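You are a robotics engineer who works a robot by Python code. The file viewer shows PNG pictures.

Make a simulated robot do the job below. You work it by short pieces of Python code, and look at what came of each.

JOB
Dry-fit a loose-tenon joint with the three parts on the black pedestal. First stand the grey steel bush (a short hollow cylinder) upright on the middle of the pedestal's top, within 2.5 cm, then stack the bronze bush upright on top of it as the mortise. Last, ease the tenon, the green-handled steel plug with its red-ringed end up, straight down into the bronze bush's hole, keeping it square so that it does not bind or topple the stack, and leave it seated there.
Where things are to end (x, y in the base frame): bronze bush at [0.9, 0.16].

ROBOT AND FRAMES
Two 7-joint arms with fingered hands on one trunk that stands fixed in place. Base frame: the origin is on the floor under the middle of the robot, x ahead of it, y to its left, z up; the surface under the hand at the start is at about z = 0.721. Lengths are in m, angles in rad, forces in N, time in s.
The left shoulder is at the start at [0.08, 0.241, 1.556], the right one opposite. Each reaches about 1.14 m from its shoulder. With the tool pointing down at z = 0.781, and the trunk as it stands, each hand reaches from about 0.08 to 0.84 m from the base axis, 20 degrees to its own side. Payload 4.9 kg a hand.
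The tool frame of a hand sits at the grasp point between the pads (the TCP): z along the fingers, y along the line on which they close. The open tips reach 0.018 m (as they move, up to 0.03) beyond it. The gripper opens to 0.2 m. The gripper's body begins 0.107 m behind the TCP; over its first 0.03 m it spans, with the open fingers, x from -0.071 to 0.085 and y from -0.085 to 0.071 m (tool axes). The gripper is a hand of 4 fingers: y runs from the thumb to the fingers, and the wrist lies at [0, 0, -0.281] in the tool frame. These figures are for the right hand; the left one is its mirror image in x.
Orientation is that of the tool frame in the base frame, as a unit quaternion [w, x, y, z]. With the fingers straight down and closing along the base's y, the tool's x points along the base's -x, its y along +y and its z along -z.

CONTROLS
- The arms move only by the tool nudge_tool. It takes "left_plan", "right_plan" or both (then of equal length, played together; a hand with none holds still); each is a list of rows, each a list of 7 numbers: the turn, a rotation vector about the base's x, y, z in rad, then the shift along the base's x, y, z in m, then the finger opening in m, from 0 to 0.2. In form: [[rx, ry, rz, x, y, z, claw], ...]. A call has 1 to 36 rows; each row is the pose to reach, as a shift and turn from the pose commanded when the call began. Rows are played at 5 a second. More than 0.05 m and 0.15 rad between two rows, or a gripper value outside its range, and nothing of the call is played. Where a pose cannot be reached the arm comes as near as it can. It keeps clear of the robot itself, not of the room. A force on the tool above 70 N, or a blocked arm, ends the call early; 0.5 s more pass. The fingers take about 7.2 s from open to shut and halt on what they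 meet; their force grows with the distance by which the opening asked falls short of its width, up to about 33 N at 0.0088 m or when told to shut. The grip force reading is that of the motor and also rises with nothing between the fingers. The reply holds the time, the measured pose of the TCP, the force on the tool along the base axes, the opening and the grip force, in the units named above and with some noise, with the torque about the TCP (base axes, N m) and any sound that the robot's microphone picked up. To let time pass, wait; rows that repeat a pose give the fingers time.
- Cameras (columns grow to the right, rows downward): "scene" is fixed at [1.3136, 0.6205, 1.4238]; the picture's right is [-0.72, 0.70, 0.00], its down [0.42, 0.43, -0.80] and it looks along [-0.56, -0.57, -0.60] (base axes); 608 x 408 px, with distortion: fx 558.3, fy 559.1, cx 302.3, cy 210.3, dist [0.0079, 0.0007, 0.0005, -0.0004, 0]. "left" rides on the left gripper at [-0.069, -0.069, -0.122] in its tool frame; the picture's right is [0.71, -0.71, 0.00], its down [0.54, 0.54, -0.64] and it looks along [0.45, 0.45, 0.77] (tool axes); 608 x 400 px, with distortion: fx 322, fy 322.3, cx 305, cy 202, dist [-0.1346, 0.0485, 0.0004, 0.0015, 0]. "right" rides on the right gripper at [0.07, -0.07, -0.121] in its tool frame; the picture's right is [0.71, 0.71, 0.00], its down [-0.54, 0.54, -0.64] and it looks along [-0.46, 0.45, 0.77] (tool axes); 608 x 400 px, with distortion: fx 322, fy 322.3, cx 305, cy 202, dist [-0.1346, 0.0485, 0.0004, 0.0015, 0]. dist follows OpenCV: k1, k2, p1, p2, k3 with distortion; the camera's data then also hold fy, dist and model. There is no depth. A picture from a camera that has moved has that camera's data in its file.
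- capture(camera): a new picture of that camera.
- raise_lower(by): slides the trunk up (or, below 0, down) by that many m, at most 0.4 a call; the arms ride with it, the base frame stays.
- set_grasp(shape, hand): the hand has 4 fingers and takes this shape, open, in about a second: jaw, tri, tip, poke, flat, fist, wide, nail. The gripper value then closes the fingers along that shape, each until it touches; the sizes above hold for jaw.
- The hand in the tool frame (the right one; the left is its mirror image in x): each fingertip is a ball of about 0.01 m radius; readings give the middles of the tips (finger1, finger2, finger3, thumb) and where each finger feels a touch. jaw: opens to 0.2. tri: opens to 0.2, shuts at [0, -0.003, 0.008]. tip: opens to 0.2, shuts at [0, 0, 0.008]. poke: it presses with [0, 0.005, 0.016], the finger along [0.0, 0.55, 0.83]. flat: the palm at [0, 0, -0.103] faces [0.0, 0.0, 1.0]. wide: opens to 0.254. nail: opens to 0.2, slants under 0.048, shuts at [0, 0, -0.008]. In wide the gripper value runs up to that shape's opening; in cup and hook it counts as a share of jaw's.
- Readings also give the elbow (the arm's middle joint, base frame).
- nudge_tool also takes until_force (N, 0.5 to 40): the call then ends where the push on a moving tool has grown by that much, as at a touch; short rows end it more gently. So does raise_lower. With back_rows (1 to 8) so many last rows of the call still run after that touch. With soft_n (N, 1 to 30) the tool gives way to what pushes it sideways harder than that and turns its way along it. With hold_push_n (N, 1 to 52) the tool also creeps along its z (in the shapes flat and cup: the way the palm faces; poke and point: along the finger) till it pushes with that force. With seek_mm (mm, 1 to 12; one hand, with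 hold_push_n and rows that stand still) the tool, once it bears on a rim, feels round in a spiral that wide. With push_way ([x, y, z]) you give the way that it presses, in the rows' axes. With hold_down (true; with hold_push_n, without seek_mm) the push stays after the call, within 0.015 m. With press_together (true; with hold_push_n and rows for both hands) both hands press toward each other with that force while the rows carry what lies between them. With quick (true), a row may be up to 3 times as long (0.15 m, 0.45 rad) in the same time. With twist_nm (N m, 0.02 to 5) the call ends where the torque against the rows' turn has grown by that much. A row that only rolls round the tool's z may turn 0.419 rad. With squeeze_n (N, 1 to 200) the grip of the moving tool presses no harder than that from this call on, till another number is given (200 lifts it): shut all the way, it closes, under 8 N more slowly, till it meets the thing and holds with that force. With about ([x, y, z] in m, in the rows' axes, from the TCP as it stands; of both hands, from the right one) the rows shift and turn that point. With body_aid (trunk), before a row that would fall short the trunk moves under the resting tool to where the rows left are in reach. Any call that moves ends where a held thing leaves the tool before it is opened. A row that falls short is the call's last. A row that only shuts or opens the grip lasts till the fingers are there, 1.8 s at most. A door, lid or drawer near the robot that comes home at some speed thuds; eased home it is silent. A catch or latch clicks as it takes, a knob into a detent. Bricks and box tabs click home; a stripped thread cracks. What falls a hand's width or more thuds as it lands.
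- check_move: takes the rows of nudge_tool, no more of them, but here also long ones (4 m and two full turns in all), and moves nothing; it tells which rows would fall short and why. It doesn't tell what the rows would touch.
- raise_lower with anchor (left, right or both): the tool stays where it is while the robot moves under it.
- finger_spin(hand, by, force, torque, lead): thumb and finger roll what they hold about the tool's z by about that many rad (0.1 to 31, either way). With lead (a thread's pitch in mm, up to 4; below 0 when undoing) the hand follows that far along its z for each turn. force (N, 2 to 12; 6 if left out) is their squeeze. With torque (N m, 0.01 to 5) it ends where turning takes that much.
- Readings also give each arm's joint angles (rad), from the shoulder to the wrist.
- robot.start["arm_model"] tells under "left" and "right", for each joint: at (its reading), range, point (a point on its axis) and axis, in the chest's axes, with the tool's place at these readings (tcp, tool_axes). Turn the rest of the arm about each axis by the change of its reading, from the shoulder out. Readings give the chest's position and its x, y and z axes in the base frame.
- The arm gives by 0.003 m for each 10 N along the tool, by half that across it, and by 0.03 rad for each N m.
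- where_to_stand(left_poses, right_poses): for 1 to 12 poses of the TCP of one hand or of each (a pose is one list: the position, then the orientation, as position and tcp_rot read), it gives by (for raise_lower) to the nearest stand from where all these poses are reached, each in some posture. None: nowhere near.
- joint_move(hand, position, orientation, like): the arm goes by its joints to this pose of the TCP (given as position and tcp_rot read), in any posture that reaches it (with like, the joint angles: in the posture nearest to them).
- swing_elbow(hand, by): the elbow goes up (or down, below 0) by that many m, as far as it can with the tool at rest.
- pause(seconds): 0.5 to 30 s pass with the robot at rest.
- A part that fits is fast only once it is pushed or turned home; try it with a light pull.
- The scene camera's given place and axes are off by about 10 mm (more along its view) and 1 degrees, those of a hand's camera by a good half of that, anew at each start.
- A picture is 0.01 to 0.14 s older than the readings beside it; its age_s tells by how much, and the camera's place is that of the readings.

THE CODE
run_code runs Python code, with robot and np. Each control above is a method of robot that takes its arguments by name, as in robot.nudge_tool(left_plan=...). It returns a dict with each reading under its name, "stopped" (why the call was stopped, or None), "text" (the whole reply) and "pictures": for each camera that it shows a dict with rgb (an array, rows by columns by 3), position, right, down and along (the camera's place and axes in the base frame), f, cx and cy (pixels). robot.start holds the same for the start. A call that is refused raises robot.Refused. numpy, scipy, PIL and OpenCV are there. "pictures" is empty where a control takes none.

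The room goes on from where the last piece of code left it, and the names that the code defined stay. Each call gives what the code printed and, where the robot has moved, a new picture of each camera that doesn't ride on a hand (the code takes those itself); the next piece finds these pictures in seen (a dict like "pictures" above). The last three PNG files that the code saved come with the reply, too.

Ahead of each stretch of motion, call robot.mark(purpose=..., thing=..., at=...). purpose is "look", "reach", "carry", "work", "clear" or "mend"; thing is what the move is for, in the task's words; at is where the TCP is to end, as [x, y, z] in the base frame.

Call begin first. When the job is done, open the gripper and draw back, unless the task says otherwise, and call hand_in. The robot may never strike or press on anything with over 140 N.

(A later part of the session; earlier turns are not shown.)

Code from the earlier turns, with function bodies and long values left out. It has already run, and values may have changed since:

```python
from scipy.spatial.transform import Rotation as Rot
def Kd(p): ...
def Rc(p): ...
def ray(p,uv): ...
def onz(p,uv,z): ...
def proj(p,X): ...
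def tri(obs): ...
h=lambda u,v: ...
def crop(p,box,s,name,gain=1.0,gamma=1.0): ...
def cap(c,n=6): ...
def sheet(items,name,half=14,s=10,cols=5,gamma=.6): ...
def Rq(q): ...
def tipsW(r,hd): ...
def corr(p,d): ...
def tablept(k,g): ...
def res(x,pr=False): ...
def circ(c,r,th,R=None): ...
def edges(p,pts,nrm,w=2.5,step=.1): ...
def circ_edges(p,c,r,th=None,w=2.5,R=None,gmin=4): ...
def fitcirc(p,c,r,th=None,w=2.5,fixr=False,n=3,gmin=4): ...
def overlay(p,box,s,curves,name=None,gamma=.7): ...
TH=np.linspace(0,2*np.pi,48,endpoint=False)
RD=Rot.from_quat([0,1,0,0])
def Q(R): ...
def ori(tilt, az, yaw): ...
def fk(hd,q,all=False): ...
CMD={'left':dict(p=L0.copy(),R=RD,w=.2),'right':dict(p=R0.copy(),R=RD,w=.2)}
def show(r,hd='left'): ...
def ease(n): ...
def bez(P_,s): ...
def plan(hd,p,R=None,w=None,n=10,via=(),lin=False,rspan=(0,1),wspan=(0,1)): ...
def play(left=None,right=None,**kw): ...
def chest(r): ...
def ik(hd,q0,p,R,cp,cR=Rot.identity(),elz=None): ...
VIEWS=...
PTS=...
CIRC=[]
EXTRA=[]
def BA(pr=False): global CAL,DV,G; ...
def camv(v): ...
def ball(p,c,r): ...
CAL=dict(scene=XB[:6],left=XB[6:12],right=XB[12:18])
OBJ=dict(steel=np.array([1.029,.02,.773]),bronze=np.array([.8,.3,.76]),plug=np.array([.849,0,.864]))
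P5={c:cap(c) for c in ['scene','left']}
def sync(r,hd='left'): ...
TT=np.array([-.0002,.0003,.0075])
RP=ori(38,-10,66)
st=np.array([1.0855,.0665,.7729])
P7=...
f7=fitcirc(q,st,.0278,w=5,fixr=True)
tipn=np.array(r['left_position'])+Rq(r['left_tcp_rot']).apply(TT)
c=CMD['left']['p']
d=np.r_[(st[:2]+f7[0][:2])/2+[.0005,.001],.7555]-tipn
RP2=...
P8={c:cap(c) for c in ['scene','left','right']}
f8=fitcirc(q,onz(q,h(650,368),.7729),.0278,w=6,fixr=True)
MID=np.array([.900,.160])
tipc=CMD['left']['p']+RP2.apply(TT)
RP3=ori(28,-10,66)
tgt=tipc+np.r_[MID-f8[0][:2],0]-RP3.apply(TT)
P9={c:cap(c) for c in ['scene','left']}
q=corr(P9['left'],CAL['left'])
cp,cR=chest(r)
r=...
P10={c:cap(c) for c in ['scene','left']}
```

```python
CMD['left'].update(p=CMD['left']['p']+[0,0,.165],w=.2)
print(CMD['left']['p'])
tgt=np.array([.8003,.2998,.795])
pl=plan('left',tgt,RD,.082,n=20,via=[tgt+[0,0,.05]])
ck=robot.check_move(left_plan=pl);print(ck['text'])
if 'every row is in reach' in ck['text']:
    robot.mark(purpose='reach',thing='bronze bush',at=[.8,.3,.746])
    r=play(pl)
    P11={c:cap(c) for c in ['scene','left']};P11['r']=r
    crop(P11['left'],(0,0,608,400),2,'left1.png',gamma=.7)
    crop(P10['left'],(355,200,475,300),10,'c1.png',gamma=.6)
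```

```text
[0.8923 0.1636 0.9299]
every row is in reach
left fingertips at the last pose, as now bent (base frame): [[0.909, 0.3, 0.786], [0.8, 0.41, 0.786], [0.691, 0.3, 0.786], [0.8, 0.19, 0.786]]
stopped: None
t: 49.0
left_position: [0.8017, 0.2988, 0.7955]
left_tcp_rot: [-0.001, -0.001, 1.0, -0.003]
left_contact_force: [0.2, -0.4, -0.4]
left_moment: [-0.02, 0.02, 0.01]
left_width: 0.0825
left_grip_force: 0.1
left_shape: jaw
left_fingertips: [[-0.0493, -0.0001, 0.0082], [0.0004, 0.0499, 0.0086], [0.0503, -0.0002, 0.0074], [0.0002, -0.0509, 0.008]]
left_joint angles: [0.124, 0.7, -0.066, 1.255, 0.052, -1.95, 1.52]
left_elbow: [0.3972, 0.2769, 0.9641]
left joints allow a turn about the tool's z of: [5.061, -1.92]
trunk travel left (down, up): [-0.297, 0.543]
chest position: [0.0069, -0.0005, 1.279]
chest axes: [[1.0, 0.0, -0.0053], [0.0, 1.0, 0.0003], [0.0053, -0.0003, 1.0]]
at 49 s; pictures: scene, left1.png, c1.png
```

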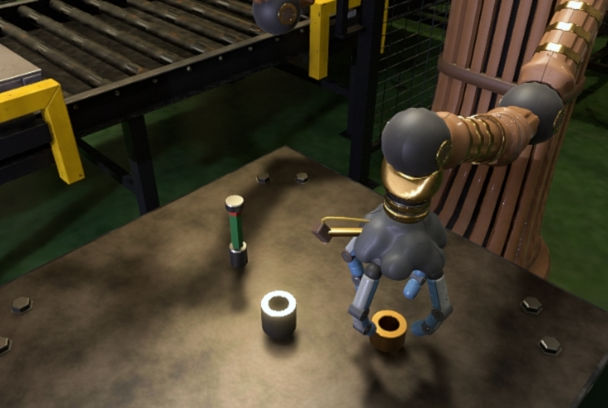

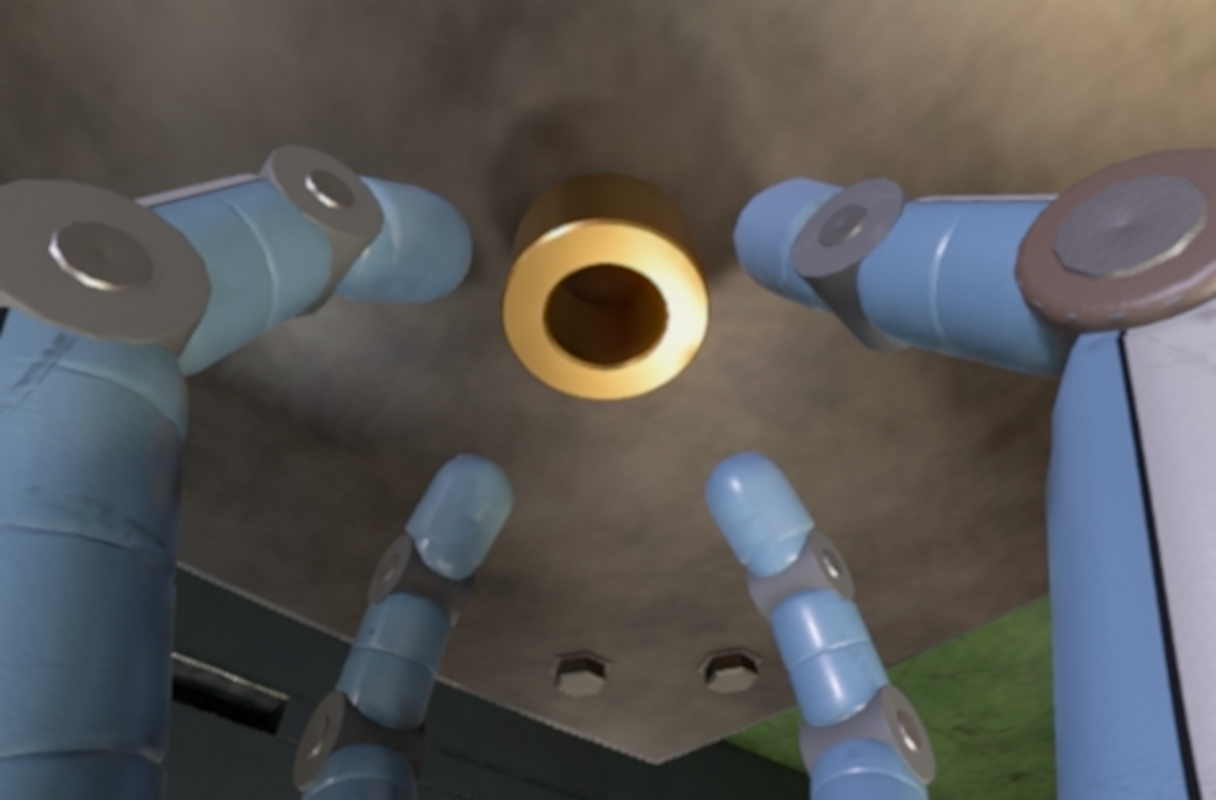

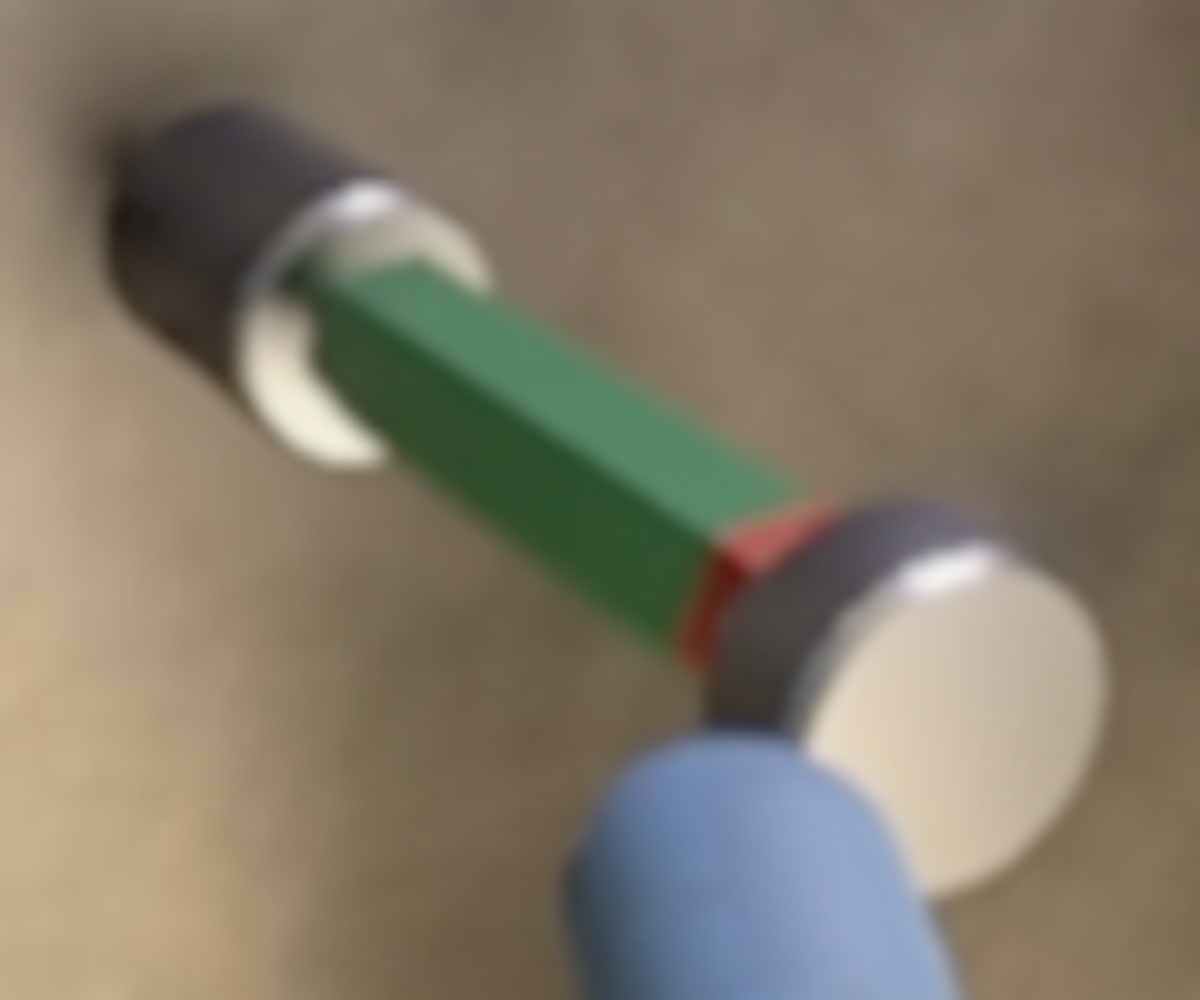

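```python
VIEWS.pop('l4',None)
VIEWS.update(l7=('left',P7['left']),l10=('left',P10['left']),l11=('left',P11['left']),s11=('scene',P11['scene']),s5=('scene',P5['scene']))
OBJ['steel2']=np.array([1.085,.067,.7729]);OBJ['mid']=np.array([.9015,.1596,.7729])
PTS['l7']=dict(C2=h(1010,135),C1=h(1069,307))
PTS['l11']=dict(B2=h(580,682),B1=h(732,678))
PTS['l10']=dict(plug=(355+95.5-.5,200+72.8-.5))
S=corr(P11['scene'],CAL['scene'])
PTS['s11']=dict(mid=tuple(proj(S,fitcirc(S,OBJ['mid'],.0278,w=3)[0])[0]))
S=corr(P5['scene'],CAL['scene'])
PTS['s5']=dict(steel2=tuple(proj(S,fitcirc(S,OBJ['steel2'],.0278,w=3)[0])[0]))
for v,o in [('l7','steel2'),('l10','mid'),('l10','bronze'),('l11','bronze')]:
    q=corr(VIEWS[v][1],CAL['left'])
    c,rr,m,n=fitcirc(q,OBJ[o],.0278,w=5);print(v,o,c,rr,m,n,fitcirc(q,c,.0163,w=2))
    CIRC.append((v,o,'ro',circ_edges(q,c,rr,w=1.5)))
EXTRA[:]=[lambda O,R,g,cam:[(O['steel'][2]-O['mid'][2])/.0002,(O['steel'][2]-O['steel2'][2])/.0002]]
BA(True)
q=camv('l11');overlay(q,(220,70,390,215),7,[circ([*OBJ['bronze'][:2],z],rr,TH) for z in (OBJ['bronze'][2],OBJ['bronze'][2]-.035) for rr in (.028,.016)],'c1.png',gamma=.45)
```

```text
l7 steel2 [1.0838 0.0691 0.7729] 0.02745594323889462 0.00011623796814727062 52 (array([1.0839, 0.0691, 0.7729]), np.float64(0.01665410523649101), np.float64(0.00015037950883428977), 57)
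l10 mid [0.9005 0.1598 0.7729] 0.027580501089760182 9.876029227550744e-05 72 (array([0.9006, 0.1598, 0.7729]), np.float64(0.016456254005157434), np.float64(9.528136964321796e-05), 72)
l10 bronze [0.7988 0.3002 0.7577] 0.027511063303060784 0.00010875622327515162 72 (array([0.7987, 0.3004, 0.7577]), np.float64(0.016415747236178724), np.float64(9.239008489468625e-05), 72)
l11 bronze [0.8007 0.2996 0.7577] 0.027566469814524912 5.309721439905775e-05 62 (array([0.8007, 0.2997, 0.7577]), np.float64(0.01693919974713162), np.float64(5.450086339179282e-05), 62)
l0 B [-2.6632  1.9429]
l0 left1 [-1.7709 -1.5771]
l0 left2 [ 0.4165 -2.9563]
r0 D [ 1.2347 -1.7486]
r0 C2 [ 1.0741 -0.3498]
r0 right1 [0.6943 1.1255]
l1 steel ro mean 0.01 sd 0.28
l2 steel ro mean 0.12 sd 0.28
l3 steel ro mean 0.09 sd 0.47
l7 steel2 ro mean -0.12 sd 0.46
l10 mid ro mean -0.03 sd 0.27
l10 bronze ro mean -0.03 sd 0.36
l11 bronze ro mean -0.01 sd 0.16
{'scene': array([-0.0022,  0.0066,  0.011 ,  0.0019,  0.019 ,  0.0087]), 'left': array([ 0.0022, -0.0031,  0.012 ,  0.0018,  0.0033,  0.0167]), 'right': array([-0.0014,  0.0071,  0.0187, -0.0054, -0.0112,  0.0027])} 
sd [0.0008 0.0012 0.0011 0.0021 0.002  0.0015] 
G [ 0.9048  0.1591 -0.001   0.7191  0.414   0.2701  0.3303  0.0141] 0.0026500311774138893 [0.002  0.0008]
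{'ro': np.float64(0.027663617716783665)}
steel [1.0291 0.0187 0.7714] [0.0009 0.0006 0.0015]
bronze [0.7992 0.2998 0.7559] [0.0006 0.0006 0.0016]
plug [ 0.8489 -0.0021  0.8617] [0.0008 0.0006 0.0015]
steel2 [1.0846 0.067  0.7713] [0.0009 0.0007 0.0015]
mid [0.9009 0.1588 0.7714] [0.0007 0.0006 0.0015]
at 49 s; pictures: c1.png
```

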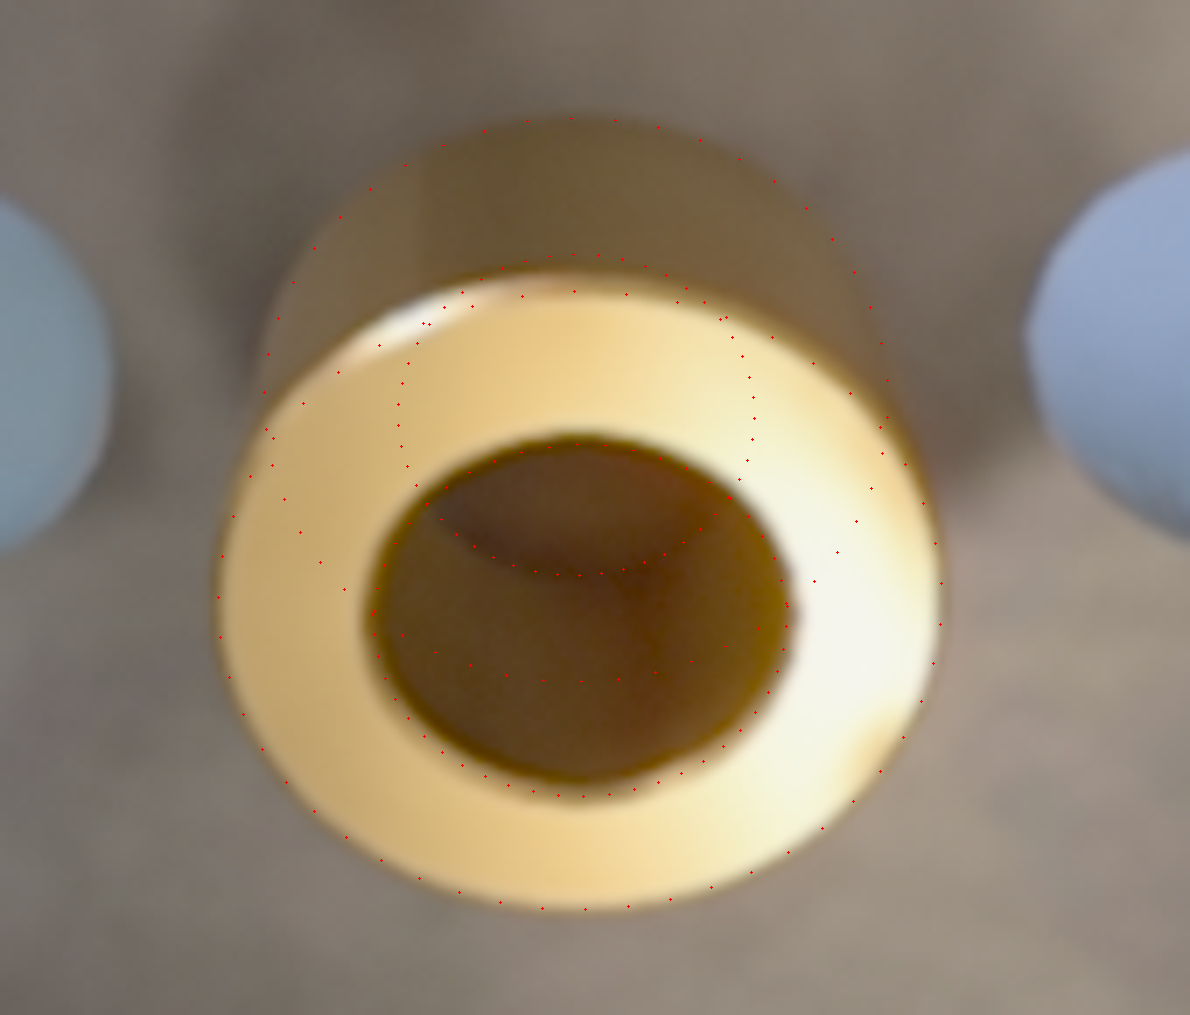

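```python
def meas(r): return np.array(r['left_position']),Rq(r['left_tcp_rot'])
pm,Rm=meas(r);c=CMD['left']['p']
g=np.r_[OBJ['bronze'][:2],.7445];d=g-(.6*pm+.4*c);print(d)
robot.mark(purpose='reach',thing='bronze bush',at=[float(v) for v in g])
r=play(plan('left',c+d,w=.070,n=8,via=[c+d*[1,1,.3]]))
if not r['stopped'] and np.linalg.norm(meas(r)[0]-g)<.003:
    r=play([[0,0,0,0,0,0,.04]],squeeze_n=200)
    P12={c:cap(c) for c in ['scene','left']};P12['r']=r
    robot.mark(purpose='carry',thing='bronze bush',at=[.901,.159,.795])
    r=play(plan('left',CMD['left']['p']+[0,0,.01],n=4))
    P13={c:cap(c) for c in ['scene','left']};P13['r']=r
    crop(P12['left'],(170,100,440,330),4,'c1.png',gamma=.6);crop(P13['left'],(170,100,440,330),4,'c2.png',gamma=.6)
```

```text
[-0.0019  0.0006 -0.0508]
stopped: None
t: 51.0
left_position: [0.7978, 0.3001, 0.7432]
left_tcp_rot: [-0.001, -0.001, 1.0, -0.003]
left_contact_force: [0.7, -0.4, -0.8]
left_moment: [0.01, 0.01, 0.02]
left_width: 0.0703
left_grip_force: 0.1
left_shape: jaw
left_fingertips: [[-0.0453, 0.0001, 0.0078], [0.0001, 0.0446, 0.0081], [0.0455, 0.0001, 0.0084], [0.0006, -0.045, 0.0081]]
left_joint angles: [0.138, 0.665, -0.094, 1.19, 0.066, -1.85, 1.527]
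left_elbow: [0.3864, 0.2801, 0.954]
left joints allow a turn about the tool's z of: [5.061, -1.745]
trunk travel left (down, up): [-0.297, 0.543]
chest position: [0.0068, -0.0005, 1.2785]
chest axes: [[1.0, 0.0, -0.0052], [0.0, 1.0, 0.0003], [0.0052, -0.0003, 1.0]]

stopped: None
t: 52.5
left_position: [0.7989, 0.2993, 0.7416]
left_tcp_rot: [0.0, 0.0, 1.0, -0.003]
left_contact_force: [-0.5, -0.7, -0.5]
left_mean force: [0.46, -0.47, 0.39]
left_moment: [0.04, -0.08, -0.01]
left_width: 0.0488
left_grip_force: 32.4
left_shape: jaw
left_fingertips: [[-0.0351, 0.0013, 0.0076], [0.0016, 0.0345, 0.0082], [0.032, -0.0012, 0.0074], [0.0003, -0.0327, 0.0085]]
left_touch: [[-0.0288, 0.0011, 0.0079], [-0.0005, 0.029, 0.0081], [0.0267, -0.0002, 0.0071], [0.0004, -0.0268, 0.0078]]
left_joint angles: [0.138, 0.663, -0.094, 1.192, 0.066, -1.848, 1.525]
left_elbow: [0.3853, 0.2812, 0.9535]
left joints allow a turn about the tool's z of: [5.061, -1.745]
trunk travel left (down, up): [-0.297, 0.543]
chest position: [0.007, -0.0005, 1.2785]
chest axes: [[1.0, 0.0, -0.0054], [0.0, 1.0, 0.0003], [0.0054, -0.0003, 1.0]]

stopped: None
t: 53.5
left_position: [0.7991, 0.2998, 0.7519]
left_tcp_rot: [0.0, -0.001, 1.0, -0.003]
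left_contact_force: [0.2, -0.7, -5.8]
left_moment: [-0.01, 0.01, -0.02]
left_width: 0.0487
left_grip_force: 32.7
left_shape: jaw
left_fingertips: [[-0.0363, -0.0001, 0.0086], [0.0, 0.0352, 0.0078], [0.0333, -0.0006, 0.0067], [0.0003, -0.0327, 0.0085]]
left_touch: [[-0.0302, 0.0003, 0.0079], [0.0002, 0.0292, 0.0073], [0.0261, -0.0002, 0.0071], [0.0001, -0.0271, 0.0077]]
left_joint angles: [0.138, 0.668, -0.093, 1.211, 0.066, -1.871, 1.527]
left_elbow: [0.3871, 0.2796, 0.9512]
left joints allow a turn about the tool's z of: [5.061, -1.745]
trunk travel left (down, up): [-0.297, 0.543]
chest position: [0.0074, -0.0003, 1.2785]
chest axes: [[1.0, 0.0, -0.0057], [0.0, 1.0, 0.0001], [0.0057, -0.0001, 1.0]]
at 54 s; pictures: scene, c1.png, c2.png
```

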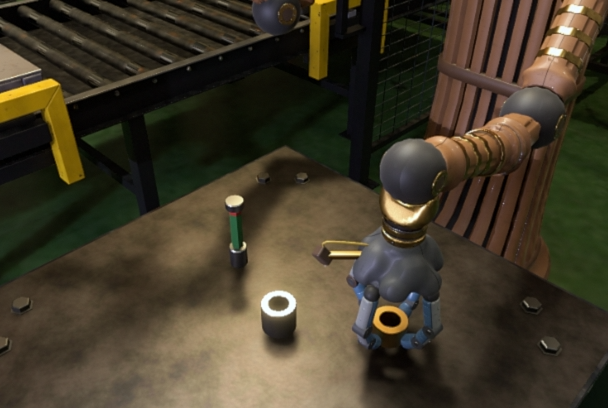

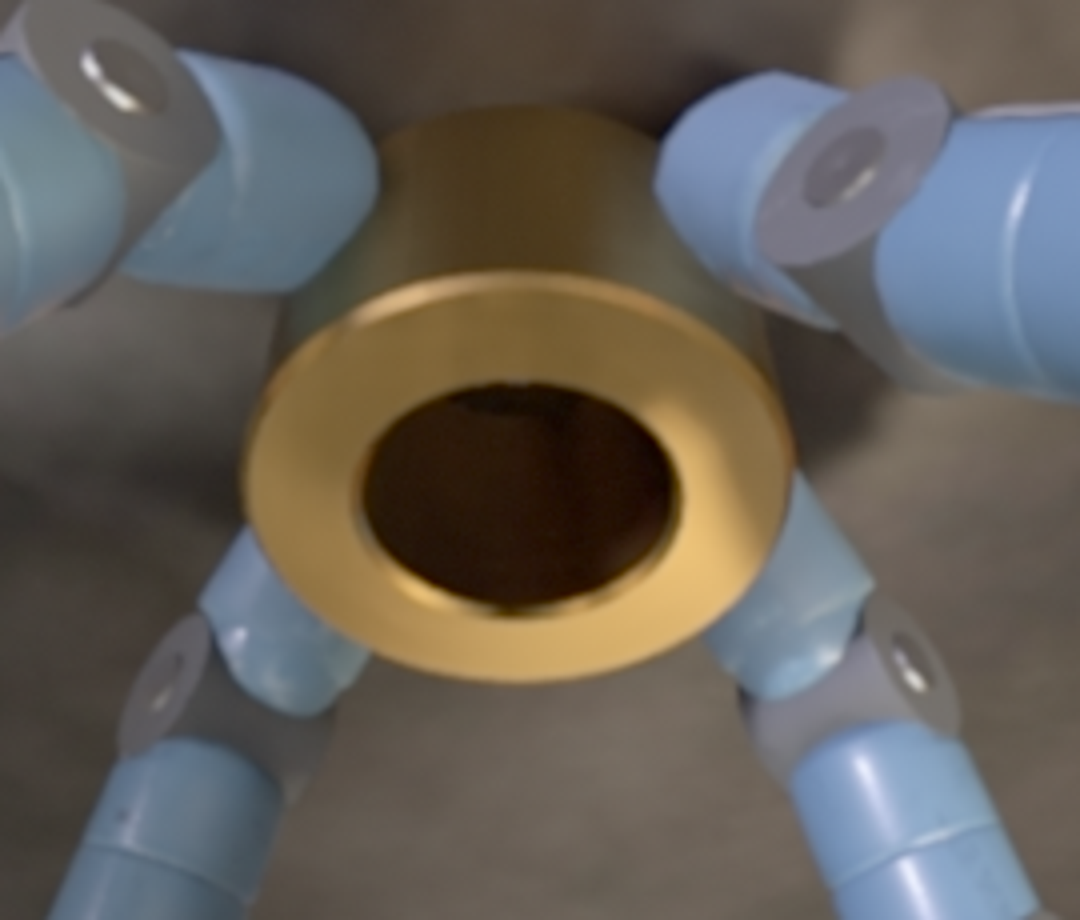

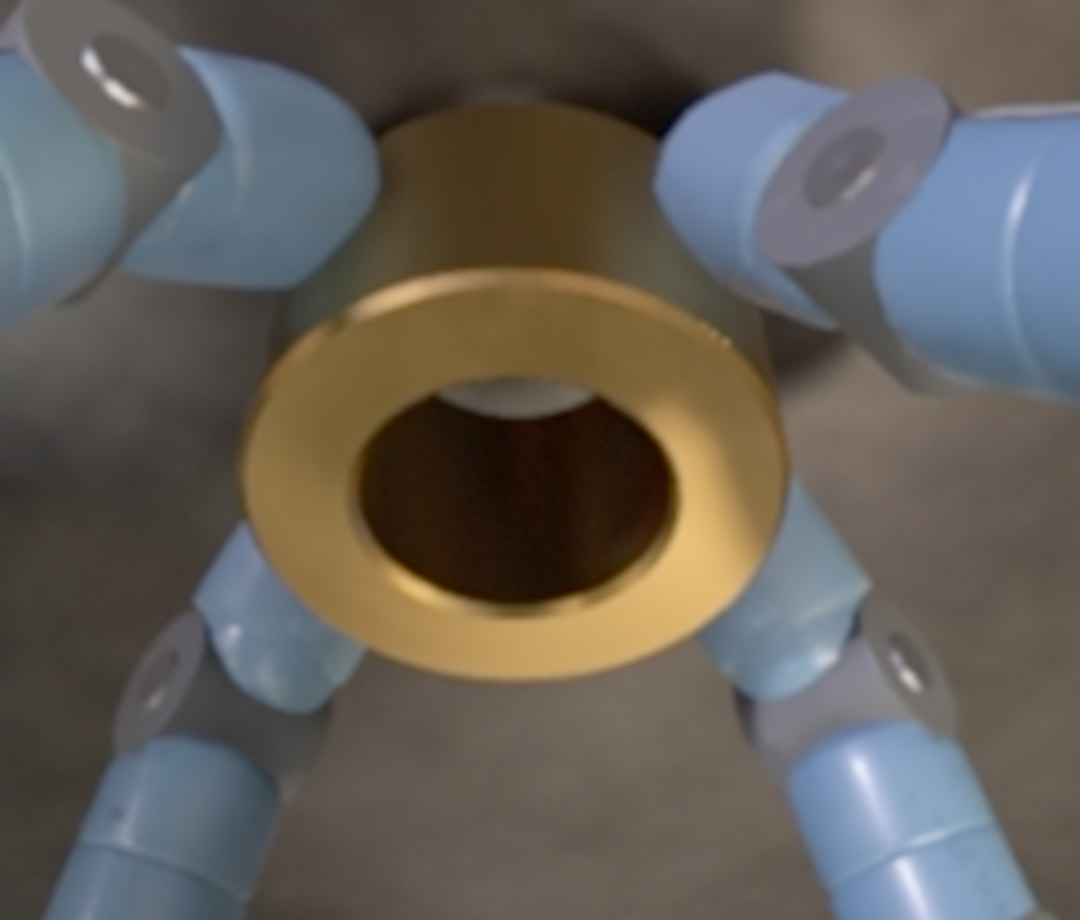

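```python
c=CMD['left']['p'];print(c)
tgt=np.r_[OBJ['mid'][:2]-[.0015,.001],.814]
pl=plan('left',tgt,n=18,via=[c+[0,0,.08],(c+tgt)/2+[0,0,.055],tgt+[0,0,.025]])
print(np.array(pl)[:,3:6]+c)
ck=robot.check_move(left_plan=pl+[list(np.array(pl[-1])+[0,0,0,0,0,-.025,0])]);print(ck['text'])
if 'every row is in reach' in ck['text']:
    robot.mark(purpose='carry',thing='bronze bush',at=[float(tgt[0]),float(tgt[1]),.792])
    r=play(pl)
    P14={c:cap(c) for c in ['scene','left']};P14['r']=r
    crop(P14['left'],(170,50,440,300),4,'c1.png',gamma=.6);crop(P14['scene'],(230,240,330,350),9,'c2.png',gamma=.7)
```

```text
[0.7984 0.3004 0.7542]
[[0.7984 0.3004 0.7559]
 [0.7985 0.3002 0.7609]
 [0.7991 0.2994 0.7691]
 [0.8008 0.297  0.7799]
 [0.8043 0.2921 0.7922]
 [0.8102 0.2838 0.8044]
 [0.8184 0.2721 0.8148]
 [0.8283 0.2582 0.8226]
 [0.8391 0.243  0.828 ]
 [0.8501 0.2273 0.8312]
 [0.861  0.212  0.8327]
 [0.8712 0.1976 0.8327]
 [0.8803 0.1846 0.8314]
 [0.8882 0.1736 0.8288]
 [0.8942 0.165  0.8251]
 [0.898  0.1597 0.8202]
 [0.8993 0.1579 0.8157]
 [0.8994 0.1578 0.814 ]]
every row is in reach
left fingertips at the last pose, as now bent (base frame): [[0.936, 0.158, 0.78], [0.9, 0.193, 0.78], [0.867, 0.158, 0.781], [0.9, 0.125, 0.78]]
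stopped: None
t: 58.1
left_position: [0.8999, 0.159, 0.8129]
left_tcp_rot: [-0.001, -0.001, 1.0, -0.003]
left_contact_force: [0.2, 0.1, -5.0]
left_moment: [-0.01, 0.03, 0.0]
left_width: 0.0487
left_grip_force: 32.7
left_shape: jaw
left_fingertips: [[-0.0362, 0.0009, 0.0081], [0.0, 0.0352, 0.0078], [0.0333, -0.0006, 0.0067], [0.0003, -0.0327, 0.0085]]
left_touch: [[-0.0296, 0.0003, 0.0079], [0.0002, 0.029, 0.0081], [0.0256, -0.0003, 0.0066], [0.0003, -0.0262, 0.0077]]
left_joint angles: [-0.075, 1.021, -0.07, 0.696, 0.066, -1.712, 1.693]
left_elbow: [0.4823, 0.2098, 1.0782]
left joints allow a turn about the tool's z of: [4.887, -1.396]
trunk travel left (down, up): [-0.297, 0.543]
chest position: [0.0081, -0.0016, 1.2784]
chest axes: [[1.0, 0.0, -0.0062], [0.0, 1.0, 0.0007], [0.0062, -0.0007, 1.0]]
at 58 s; pictures: scene, c1.png, c2.png
```

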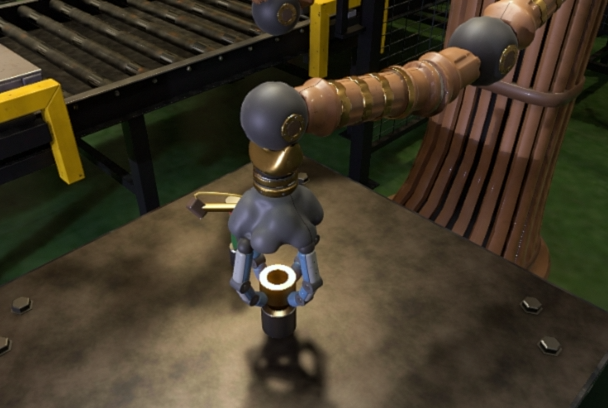

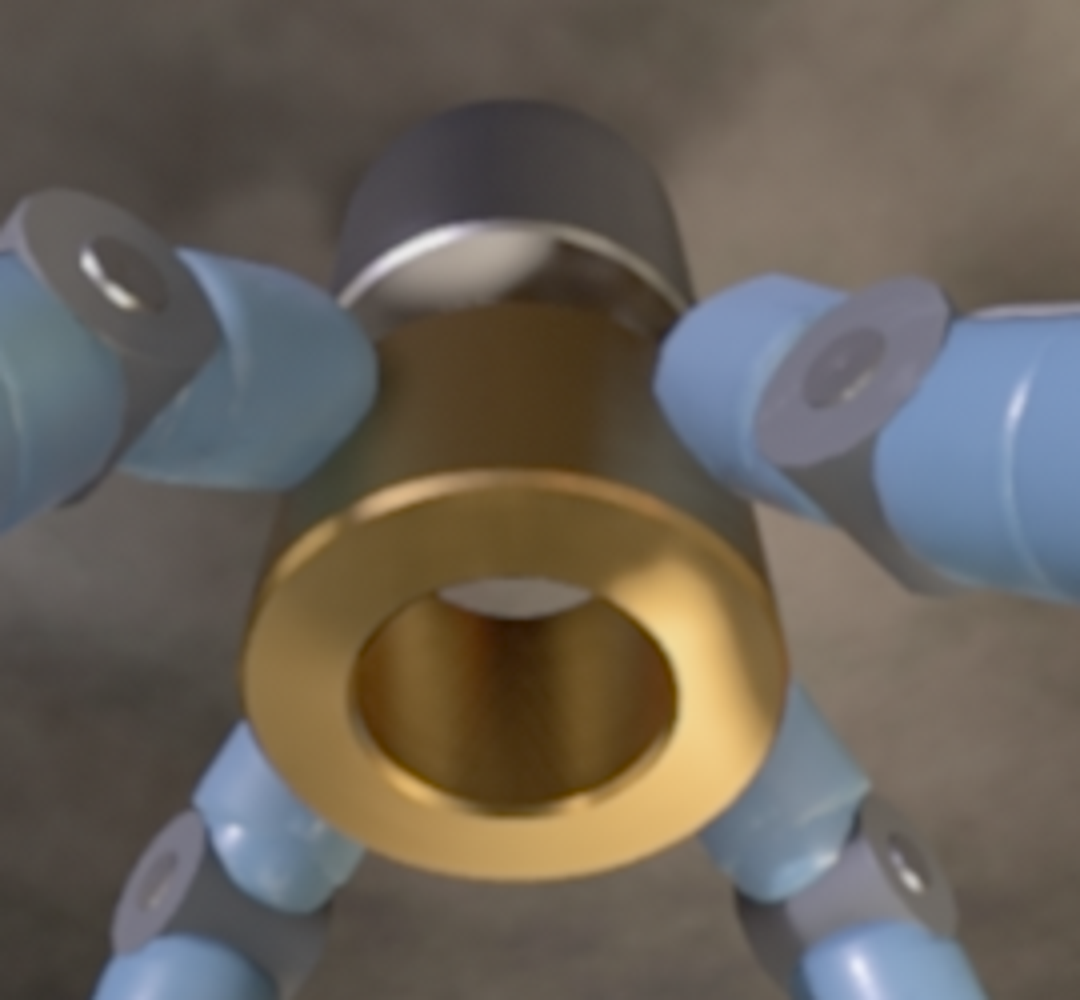

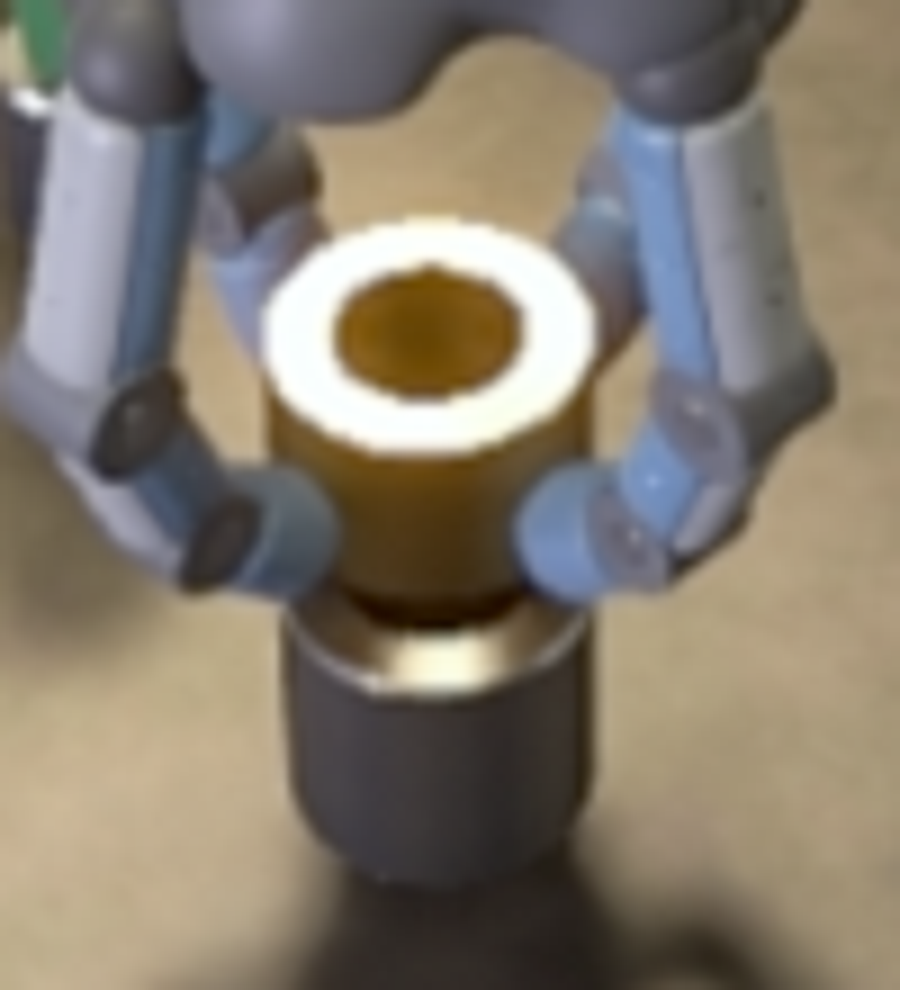

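```python
q=corr(P14['left'],CAL['left']);S=corr(P14['scene'],CAL['scene'])
near=np.radians(np.linspace(-45-65,-45+65,40));far=np.radians(np.linspace(135-95,135+95,60))
for z in [.825,.826,.827,.828]:
    print(z,fitcirc(S,[.901,.16,z],.028,w=3)[:2],fitcirc(q,[.901,.16,z-.0005],.028,th=far,w=6)[:3])
sb=fitcirc(q,[.901,.159,.722],.0282,th=near,w=4,gmin=2);print('steel base',sb)
stp=fitcirc(q,[.901,.159,.7705],.0282,th=np.radians(np.linspace(-95,5,30)),w=4,fixr=True);print('steel top',stp)
S0=camv('s11');print('steel in scene',fitcirc(S0,OBJ['mid'],.028,w=3))
overlay(q,(170,50,440,300),4,[circ([*OBJ['mid'][:2],z],.0282,TH) for z in (.722,.7705,.7925,.826)],'c1.png',gamma=.6)
```

```text
0.825 (array([0.8981, 0.1566, 0.825 ]), np.float64(0.02791958878651245)) (array([0.8962, 0.1622, 0.8245]), np.float64(0.028741671995895536), np.float64(7.23661818710572e-05))
0.826 (array([0.8988, 0.1574, 0.826 ]), np.float64(0.02786937069661777)) (array([0.8969, 0.1615, 0.8255]), np.float64(0.028450360115329025), np.float64(7.918522666320628e-05))
0.827 (array([0.8995, 0.1582, 0.827 ]), np.float64(0.02782388888671669)) (array([0.8976, 0.1608, 0.8265]), np.float64(0.02815560248425221), np.float64(7.808520776753092e-05))
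0.828 (array([0.9002, 0.159 , 0.828 ]), np.float64(0.027776794479592488)) (array([0.8983, 0.1601, 0.8275]), np.float64(0.027864925745975214), np.float64(7.629040198216946e-05))
steel base (array([0.8987, 0.1604, 0.722 ]), np.float64(0.028584333962062673), np.float64(0.00011643804951095779), 40)
steel top (array([0.8993, 0.16  , 0.7705]), 0.0282, np.float64(3.710682249679492e-05), 29)
steel in scene (array([0.9   , 0.1591, 0.7714]), np.float64(0.027752986234730416), np.float64(0.000204449690937962), 72)
at 58 s; pictures: c1.png
```

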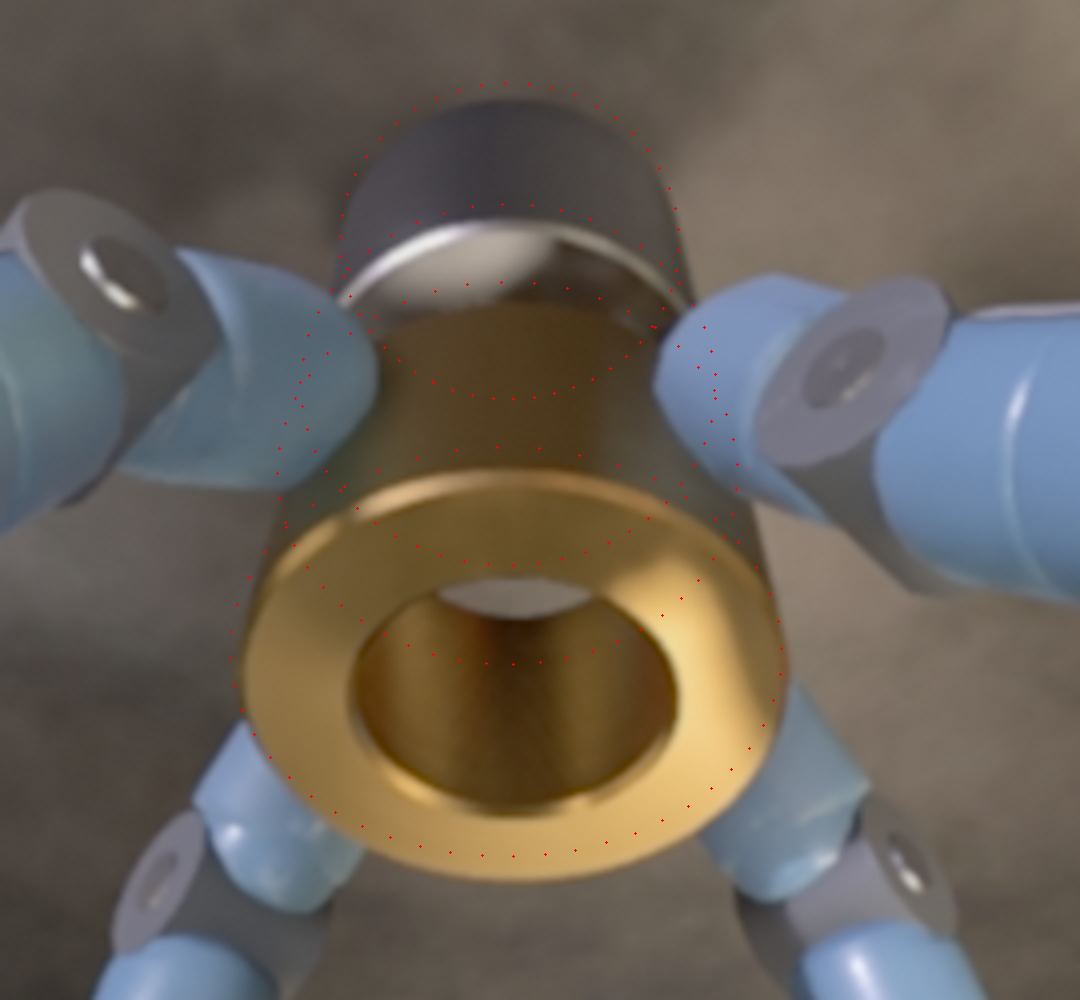

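```python
robot.mark(purpose='carry',thing='bronze bush',at=[.900,.159,.791])
rows=[[0,0,0,.0003,.0004,-z,.04] for z in (.003,.008,.013,.0165,.0185,.0197,.0207,.0217,.0227,.0237,.0247,.0257)]
r=play(rows,until_force=4)
P15={c:cap(c) for c in ['scene','left']};P15['r']=r
crop(P15['left'],(170,50,440,300),4,'c1.png',gamma=.6);crop(P15['scene'],(230,240,330,350),9,'c2.png',gamma=.7)
```

```text
stopped: stopped in row 10 (left hand): the force on the tool changed by as much as was asked; the commanded pose now lies on the row's line, as far along as the tool got
t: 60.7
left_position: [0.9003, 0.1593, 0.7929]
left_tcp_rot: [-0.001, -0.001, 1.0, -0.002]
left_contact_force: [1.1, 0.2, -4.5]
left_moment: [0.03, -0.02, 0.05]
left_width: 0.0488
left_grip_force: 32.9
left_shape: jaw
left_fingertips: [[-0.0362, 0.0009, 0.0081], [0.0, 0.0352, 0.0078], [0.0333, -0.0006, 0.0067], [0.0003, -0.0327, 0.0085]]
left_touch: [[-0.0288, 0.0004, 0.008], [0.0, 0.0287, 0.0078], [0.0257, 0.0006, 0.0068], [0.0004, -0.0273, 0.0079]]
left_joint angles: [-0.077, 1.023, -0.068, 0.644, 0.063, -1.66, 1.691]
left_elbow: [0.4828, 0.2082, 1.0792]
left joints allow a turn about the tool's z of: [4.887, -1.396]
trunk travel left (down, up): [-0.297, 0.543]
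chest position: [0.0079, -0.0016, 1.2784]
chest axes: [[1.0, 0.0, -0.0061], [0.0, 1.0, 0.0007], [0.0061, -0.0007, 1.0]]
stopped in row 10 (left hand): the force on the tool changed by as much as was asked; the commanded pose now lies on the row's line, as far along as the tool got
at 61 s; pictures: scene, c1.png, c2.png
```

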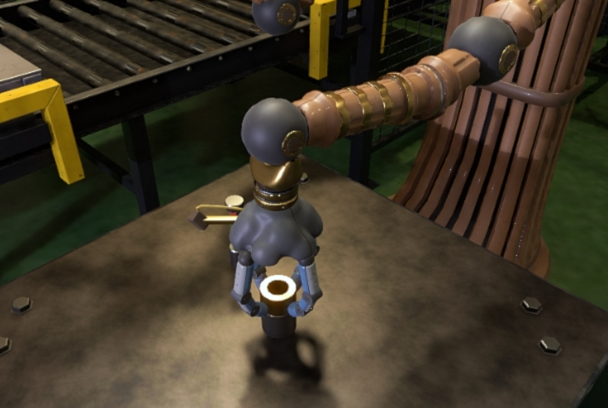

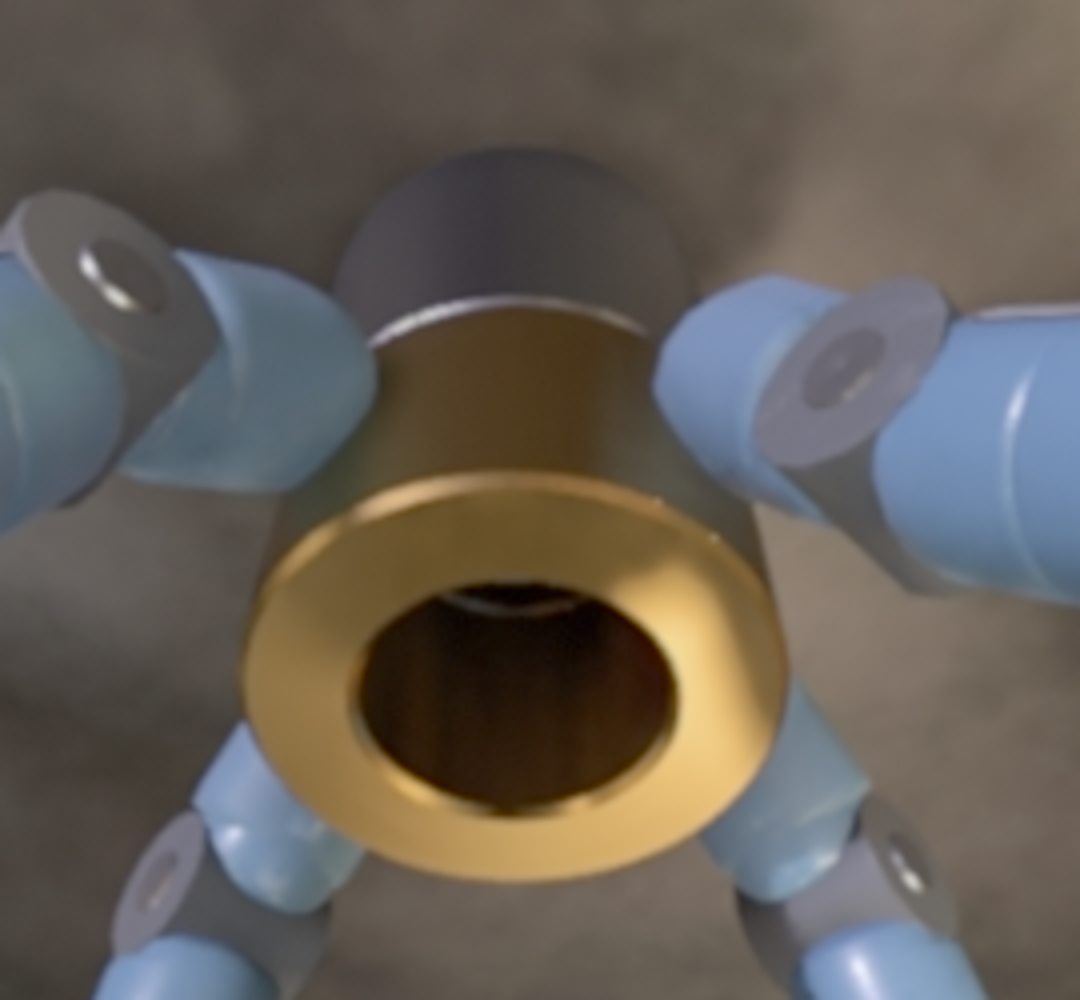

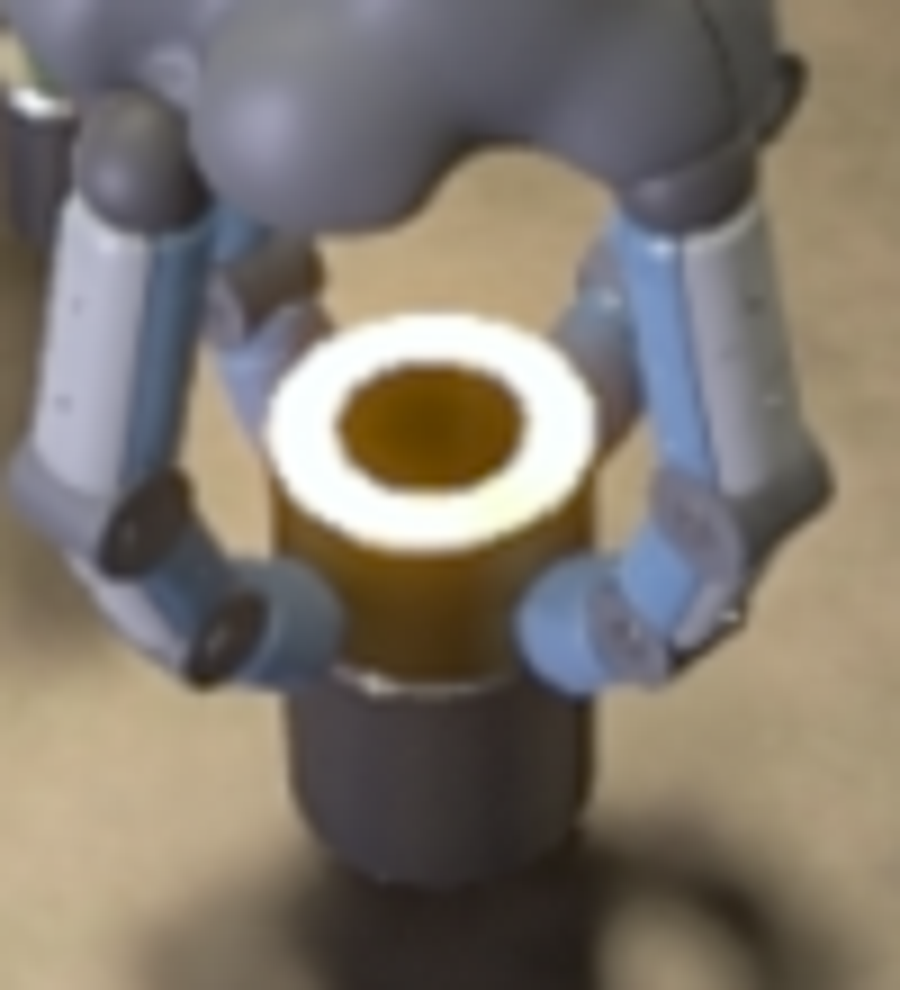

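```python
robot.mark(purpose='carry',thing='bronze bush',at=[.900,.159,.7917])
r=play([[0,0,0,0,0,-.0012,.04]])
print(r['left_contact_force'])
if r['left_contact_force'][2]>-3.5:
    robot.mark(purpose='clear',thing='bronze bush',at=[.900,.159,.7917])
    r=play([[0,0,0,0,0,0,.078]])
P16={c:cap(c) for c in ['scene','left']};P16['r']=r
crop(P16['left'],(170,50,440,300),4,'c1.png',gamma=.6);crop(P16['scene'],(230,240,330,350),9,'c2.png',gamma=.7)
q=camv('l10');cv=lambda u,v:(355+u/10-.5,200+v/10-.5)
a,b,c_=[onz(q,cv(*u),.843) for u in [(715,545),(810,505),(680,640)]]
print(a,b,c_,np.degrees(np.arctan2(*(b-a)[1::-1])),np.degrees(np.arctan2(*(c_-a)[1::-1])),a-OBJ['plug'])
def sq(c,half,yaw,z):
    t=np.linspace(-1,1,12);L=np.r_[np.c_[t,0*t+1],np.c_[t,0*t-1],np.c_[0*t+1,t],np.c_[0*t-1,t]]*half
    return Rot.from_euler('z',yaw,degrees=True).apply(np.c_[L,np.zeros(len(L))])+[c[0],c[1],z]
pc=OBJ['plug']
overlay(q,(355,200,475,300),10,[circ([*pc[:2],z],.016,TH) for z in (.721,.757,.85,.8617)]+[sq(pc,.008,0,z) for z in (.762,.843)],'c3.png',gamma=.6)
```

```text
stopped: None
t: 61.0
left_position: [0.9, 0.1588, 0.7927]
left_tcp_rot: [0.0, -0.001, 1.0, -0.002]
left_contact_force: [-0.9, 1.6, -1.8]
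left_moment: [0.02, -0.06, 0.01]
left_width: 0.0488
left_grip_force: 33.2
left_shape: jaw
left_fingertips: [[-0.0362, 0.0009, 0.0081], [0.0, 0.0352, 0.0078], [0.0333, -0.0006, 0.0067], [0.0003, -0.0327, 0.0085]]
left_touch: [[-0.0299, 0.0012, 0.0079], [-0.0005, 0.0287, 0.0082], [0.0254, 0.0003, 0.0072], [-0.0001, -0.0273, 0.0084]]
left_joint angles: [-0.077, 1.021, -0.068, 0.648, 0.063, -1.66, 1.691]
left_elbow: [0.4808, 0.2067, 1.08]
left joints allow a turn about the tool's z of: [4.887, -1.396]
trunk travel left (down, up): [-0.297, 0.543]
chest position: [0.0078, -0.0016, 1.2785]
chest axes: [[1.0, 0.0001, -0.006], [-0.0001, 1.0, 0.0007], [0.006, -0.0007, 1.0]]

[-0.9, 1.6, -1.8]
stopped: None
t: 62.4
left_position: [0.9005, 0.1582, 0.7908]
left_tcp_rot: [-0.001, -0.001, 1.0, -0.003]
left_contact_force: [0.3, -0.5, -0.9]
left_mean force: [0.1, 0.41, 0.75]
left_moment: [-0.01, 0.01, -0.02]
left_width: 0.0794
left_grip_force: 0.0
left_shape: jaw
left_fingertips: [[-0.0492, -0.0006, 0.0078], [0.0002, 0.0492, 0.0082], [0.0479, 0.0003, 0.0072], [-0.0003, -0.0488, 0.0071]]
left_joint angles: [-0.079, 1.025, -0.068, 0.635, 0.063, -1.653, 1.691]
left_elbow: [0.4816, 0.2075, 1.081]
left joints allow a turn about the tool's z of: [4.887, -1.396]
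trunk travel left (down, up): [-0.297, 0.543]
chest position: [0.0074, -0.0016, 1.279]
chest axes: [[1.0, 0.0, -0.0057], [0.0, 1.0, 0.0008], [0.0057, -0.0008, 1.0]]

[0.8553 0.0126 0.843 ] [0.8606 0.0042 0.843 ] [0.8462 0.0125 0.843 ] -57.921961643893106 -178.90004927960362 [ 0.0064  0.0147 -0.0187]
at 62 s; pictures: scene, c1.png, c2.png, c3.png
```

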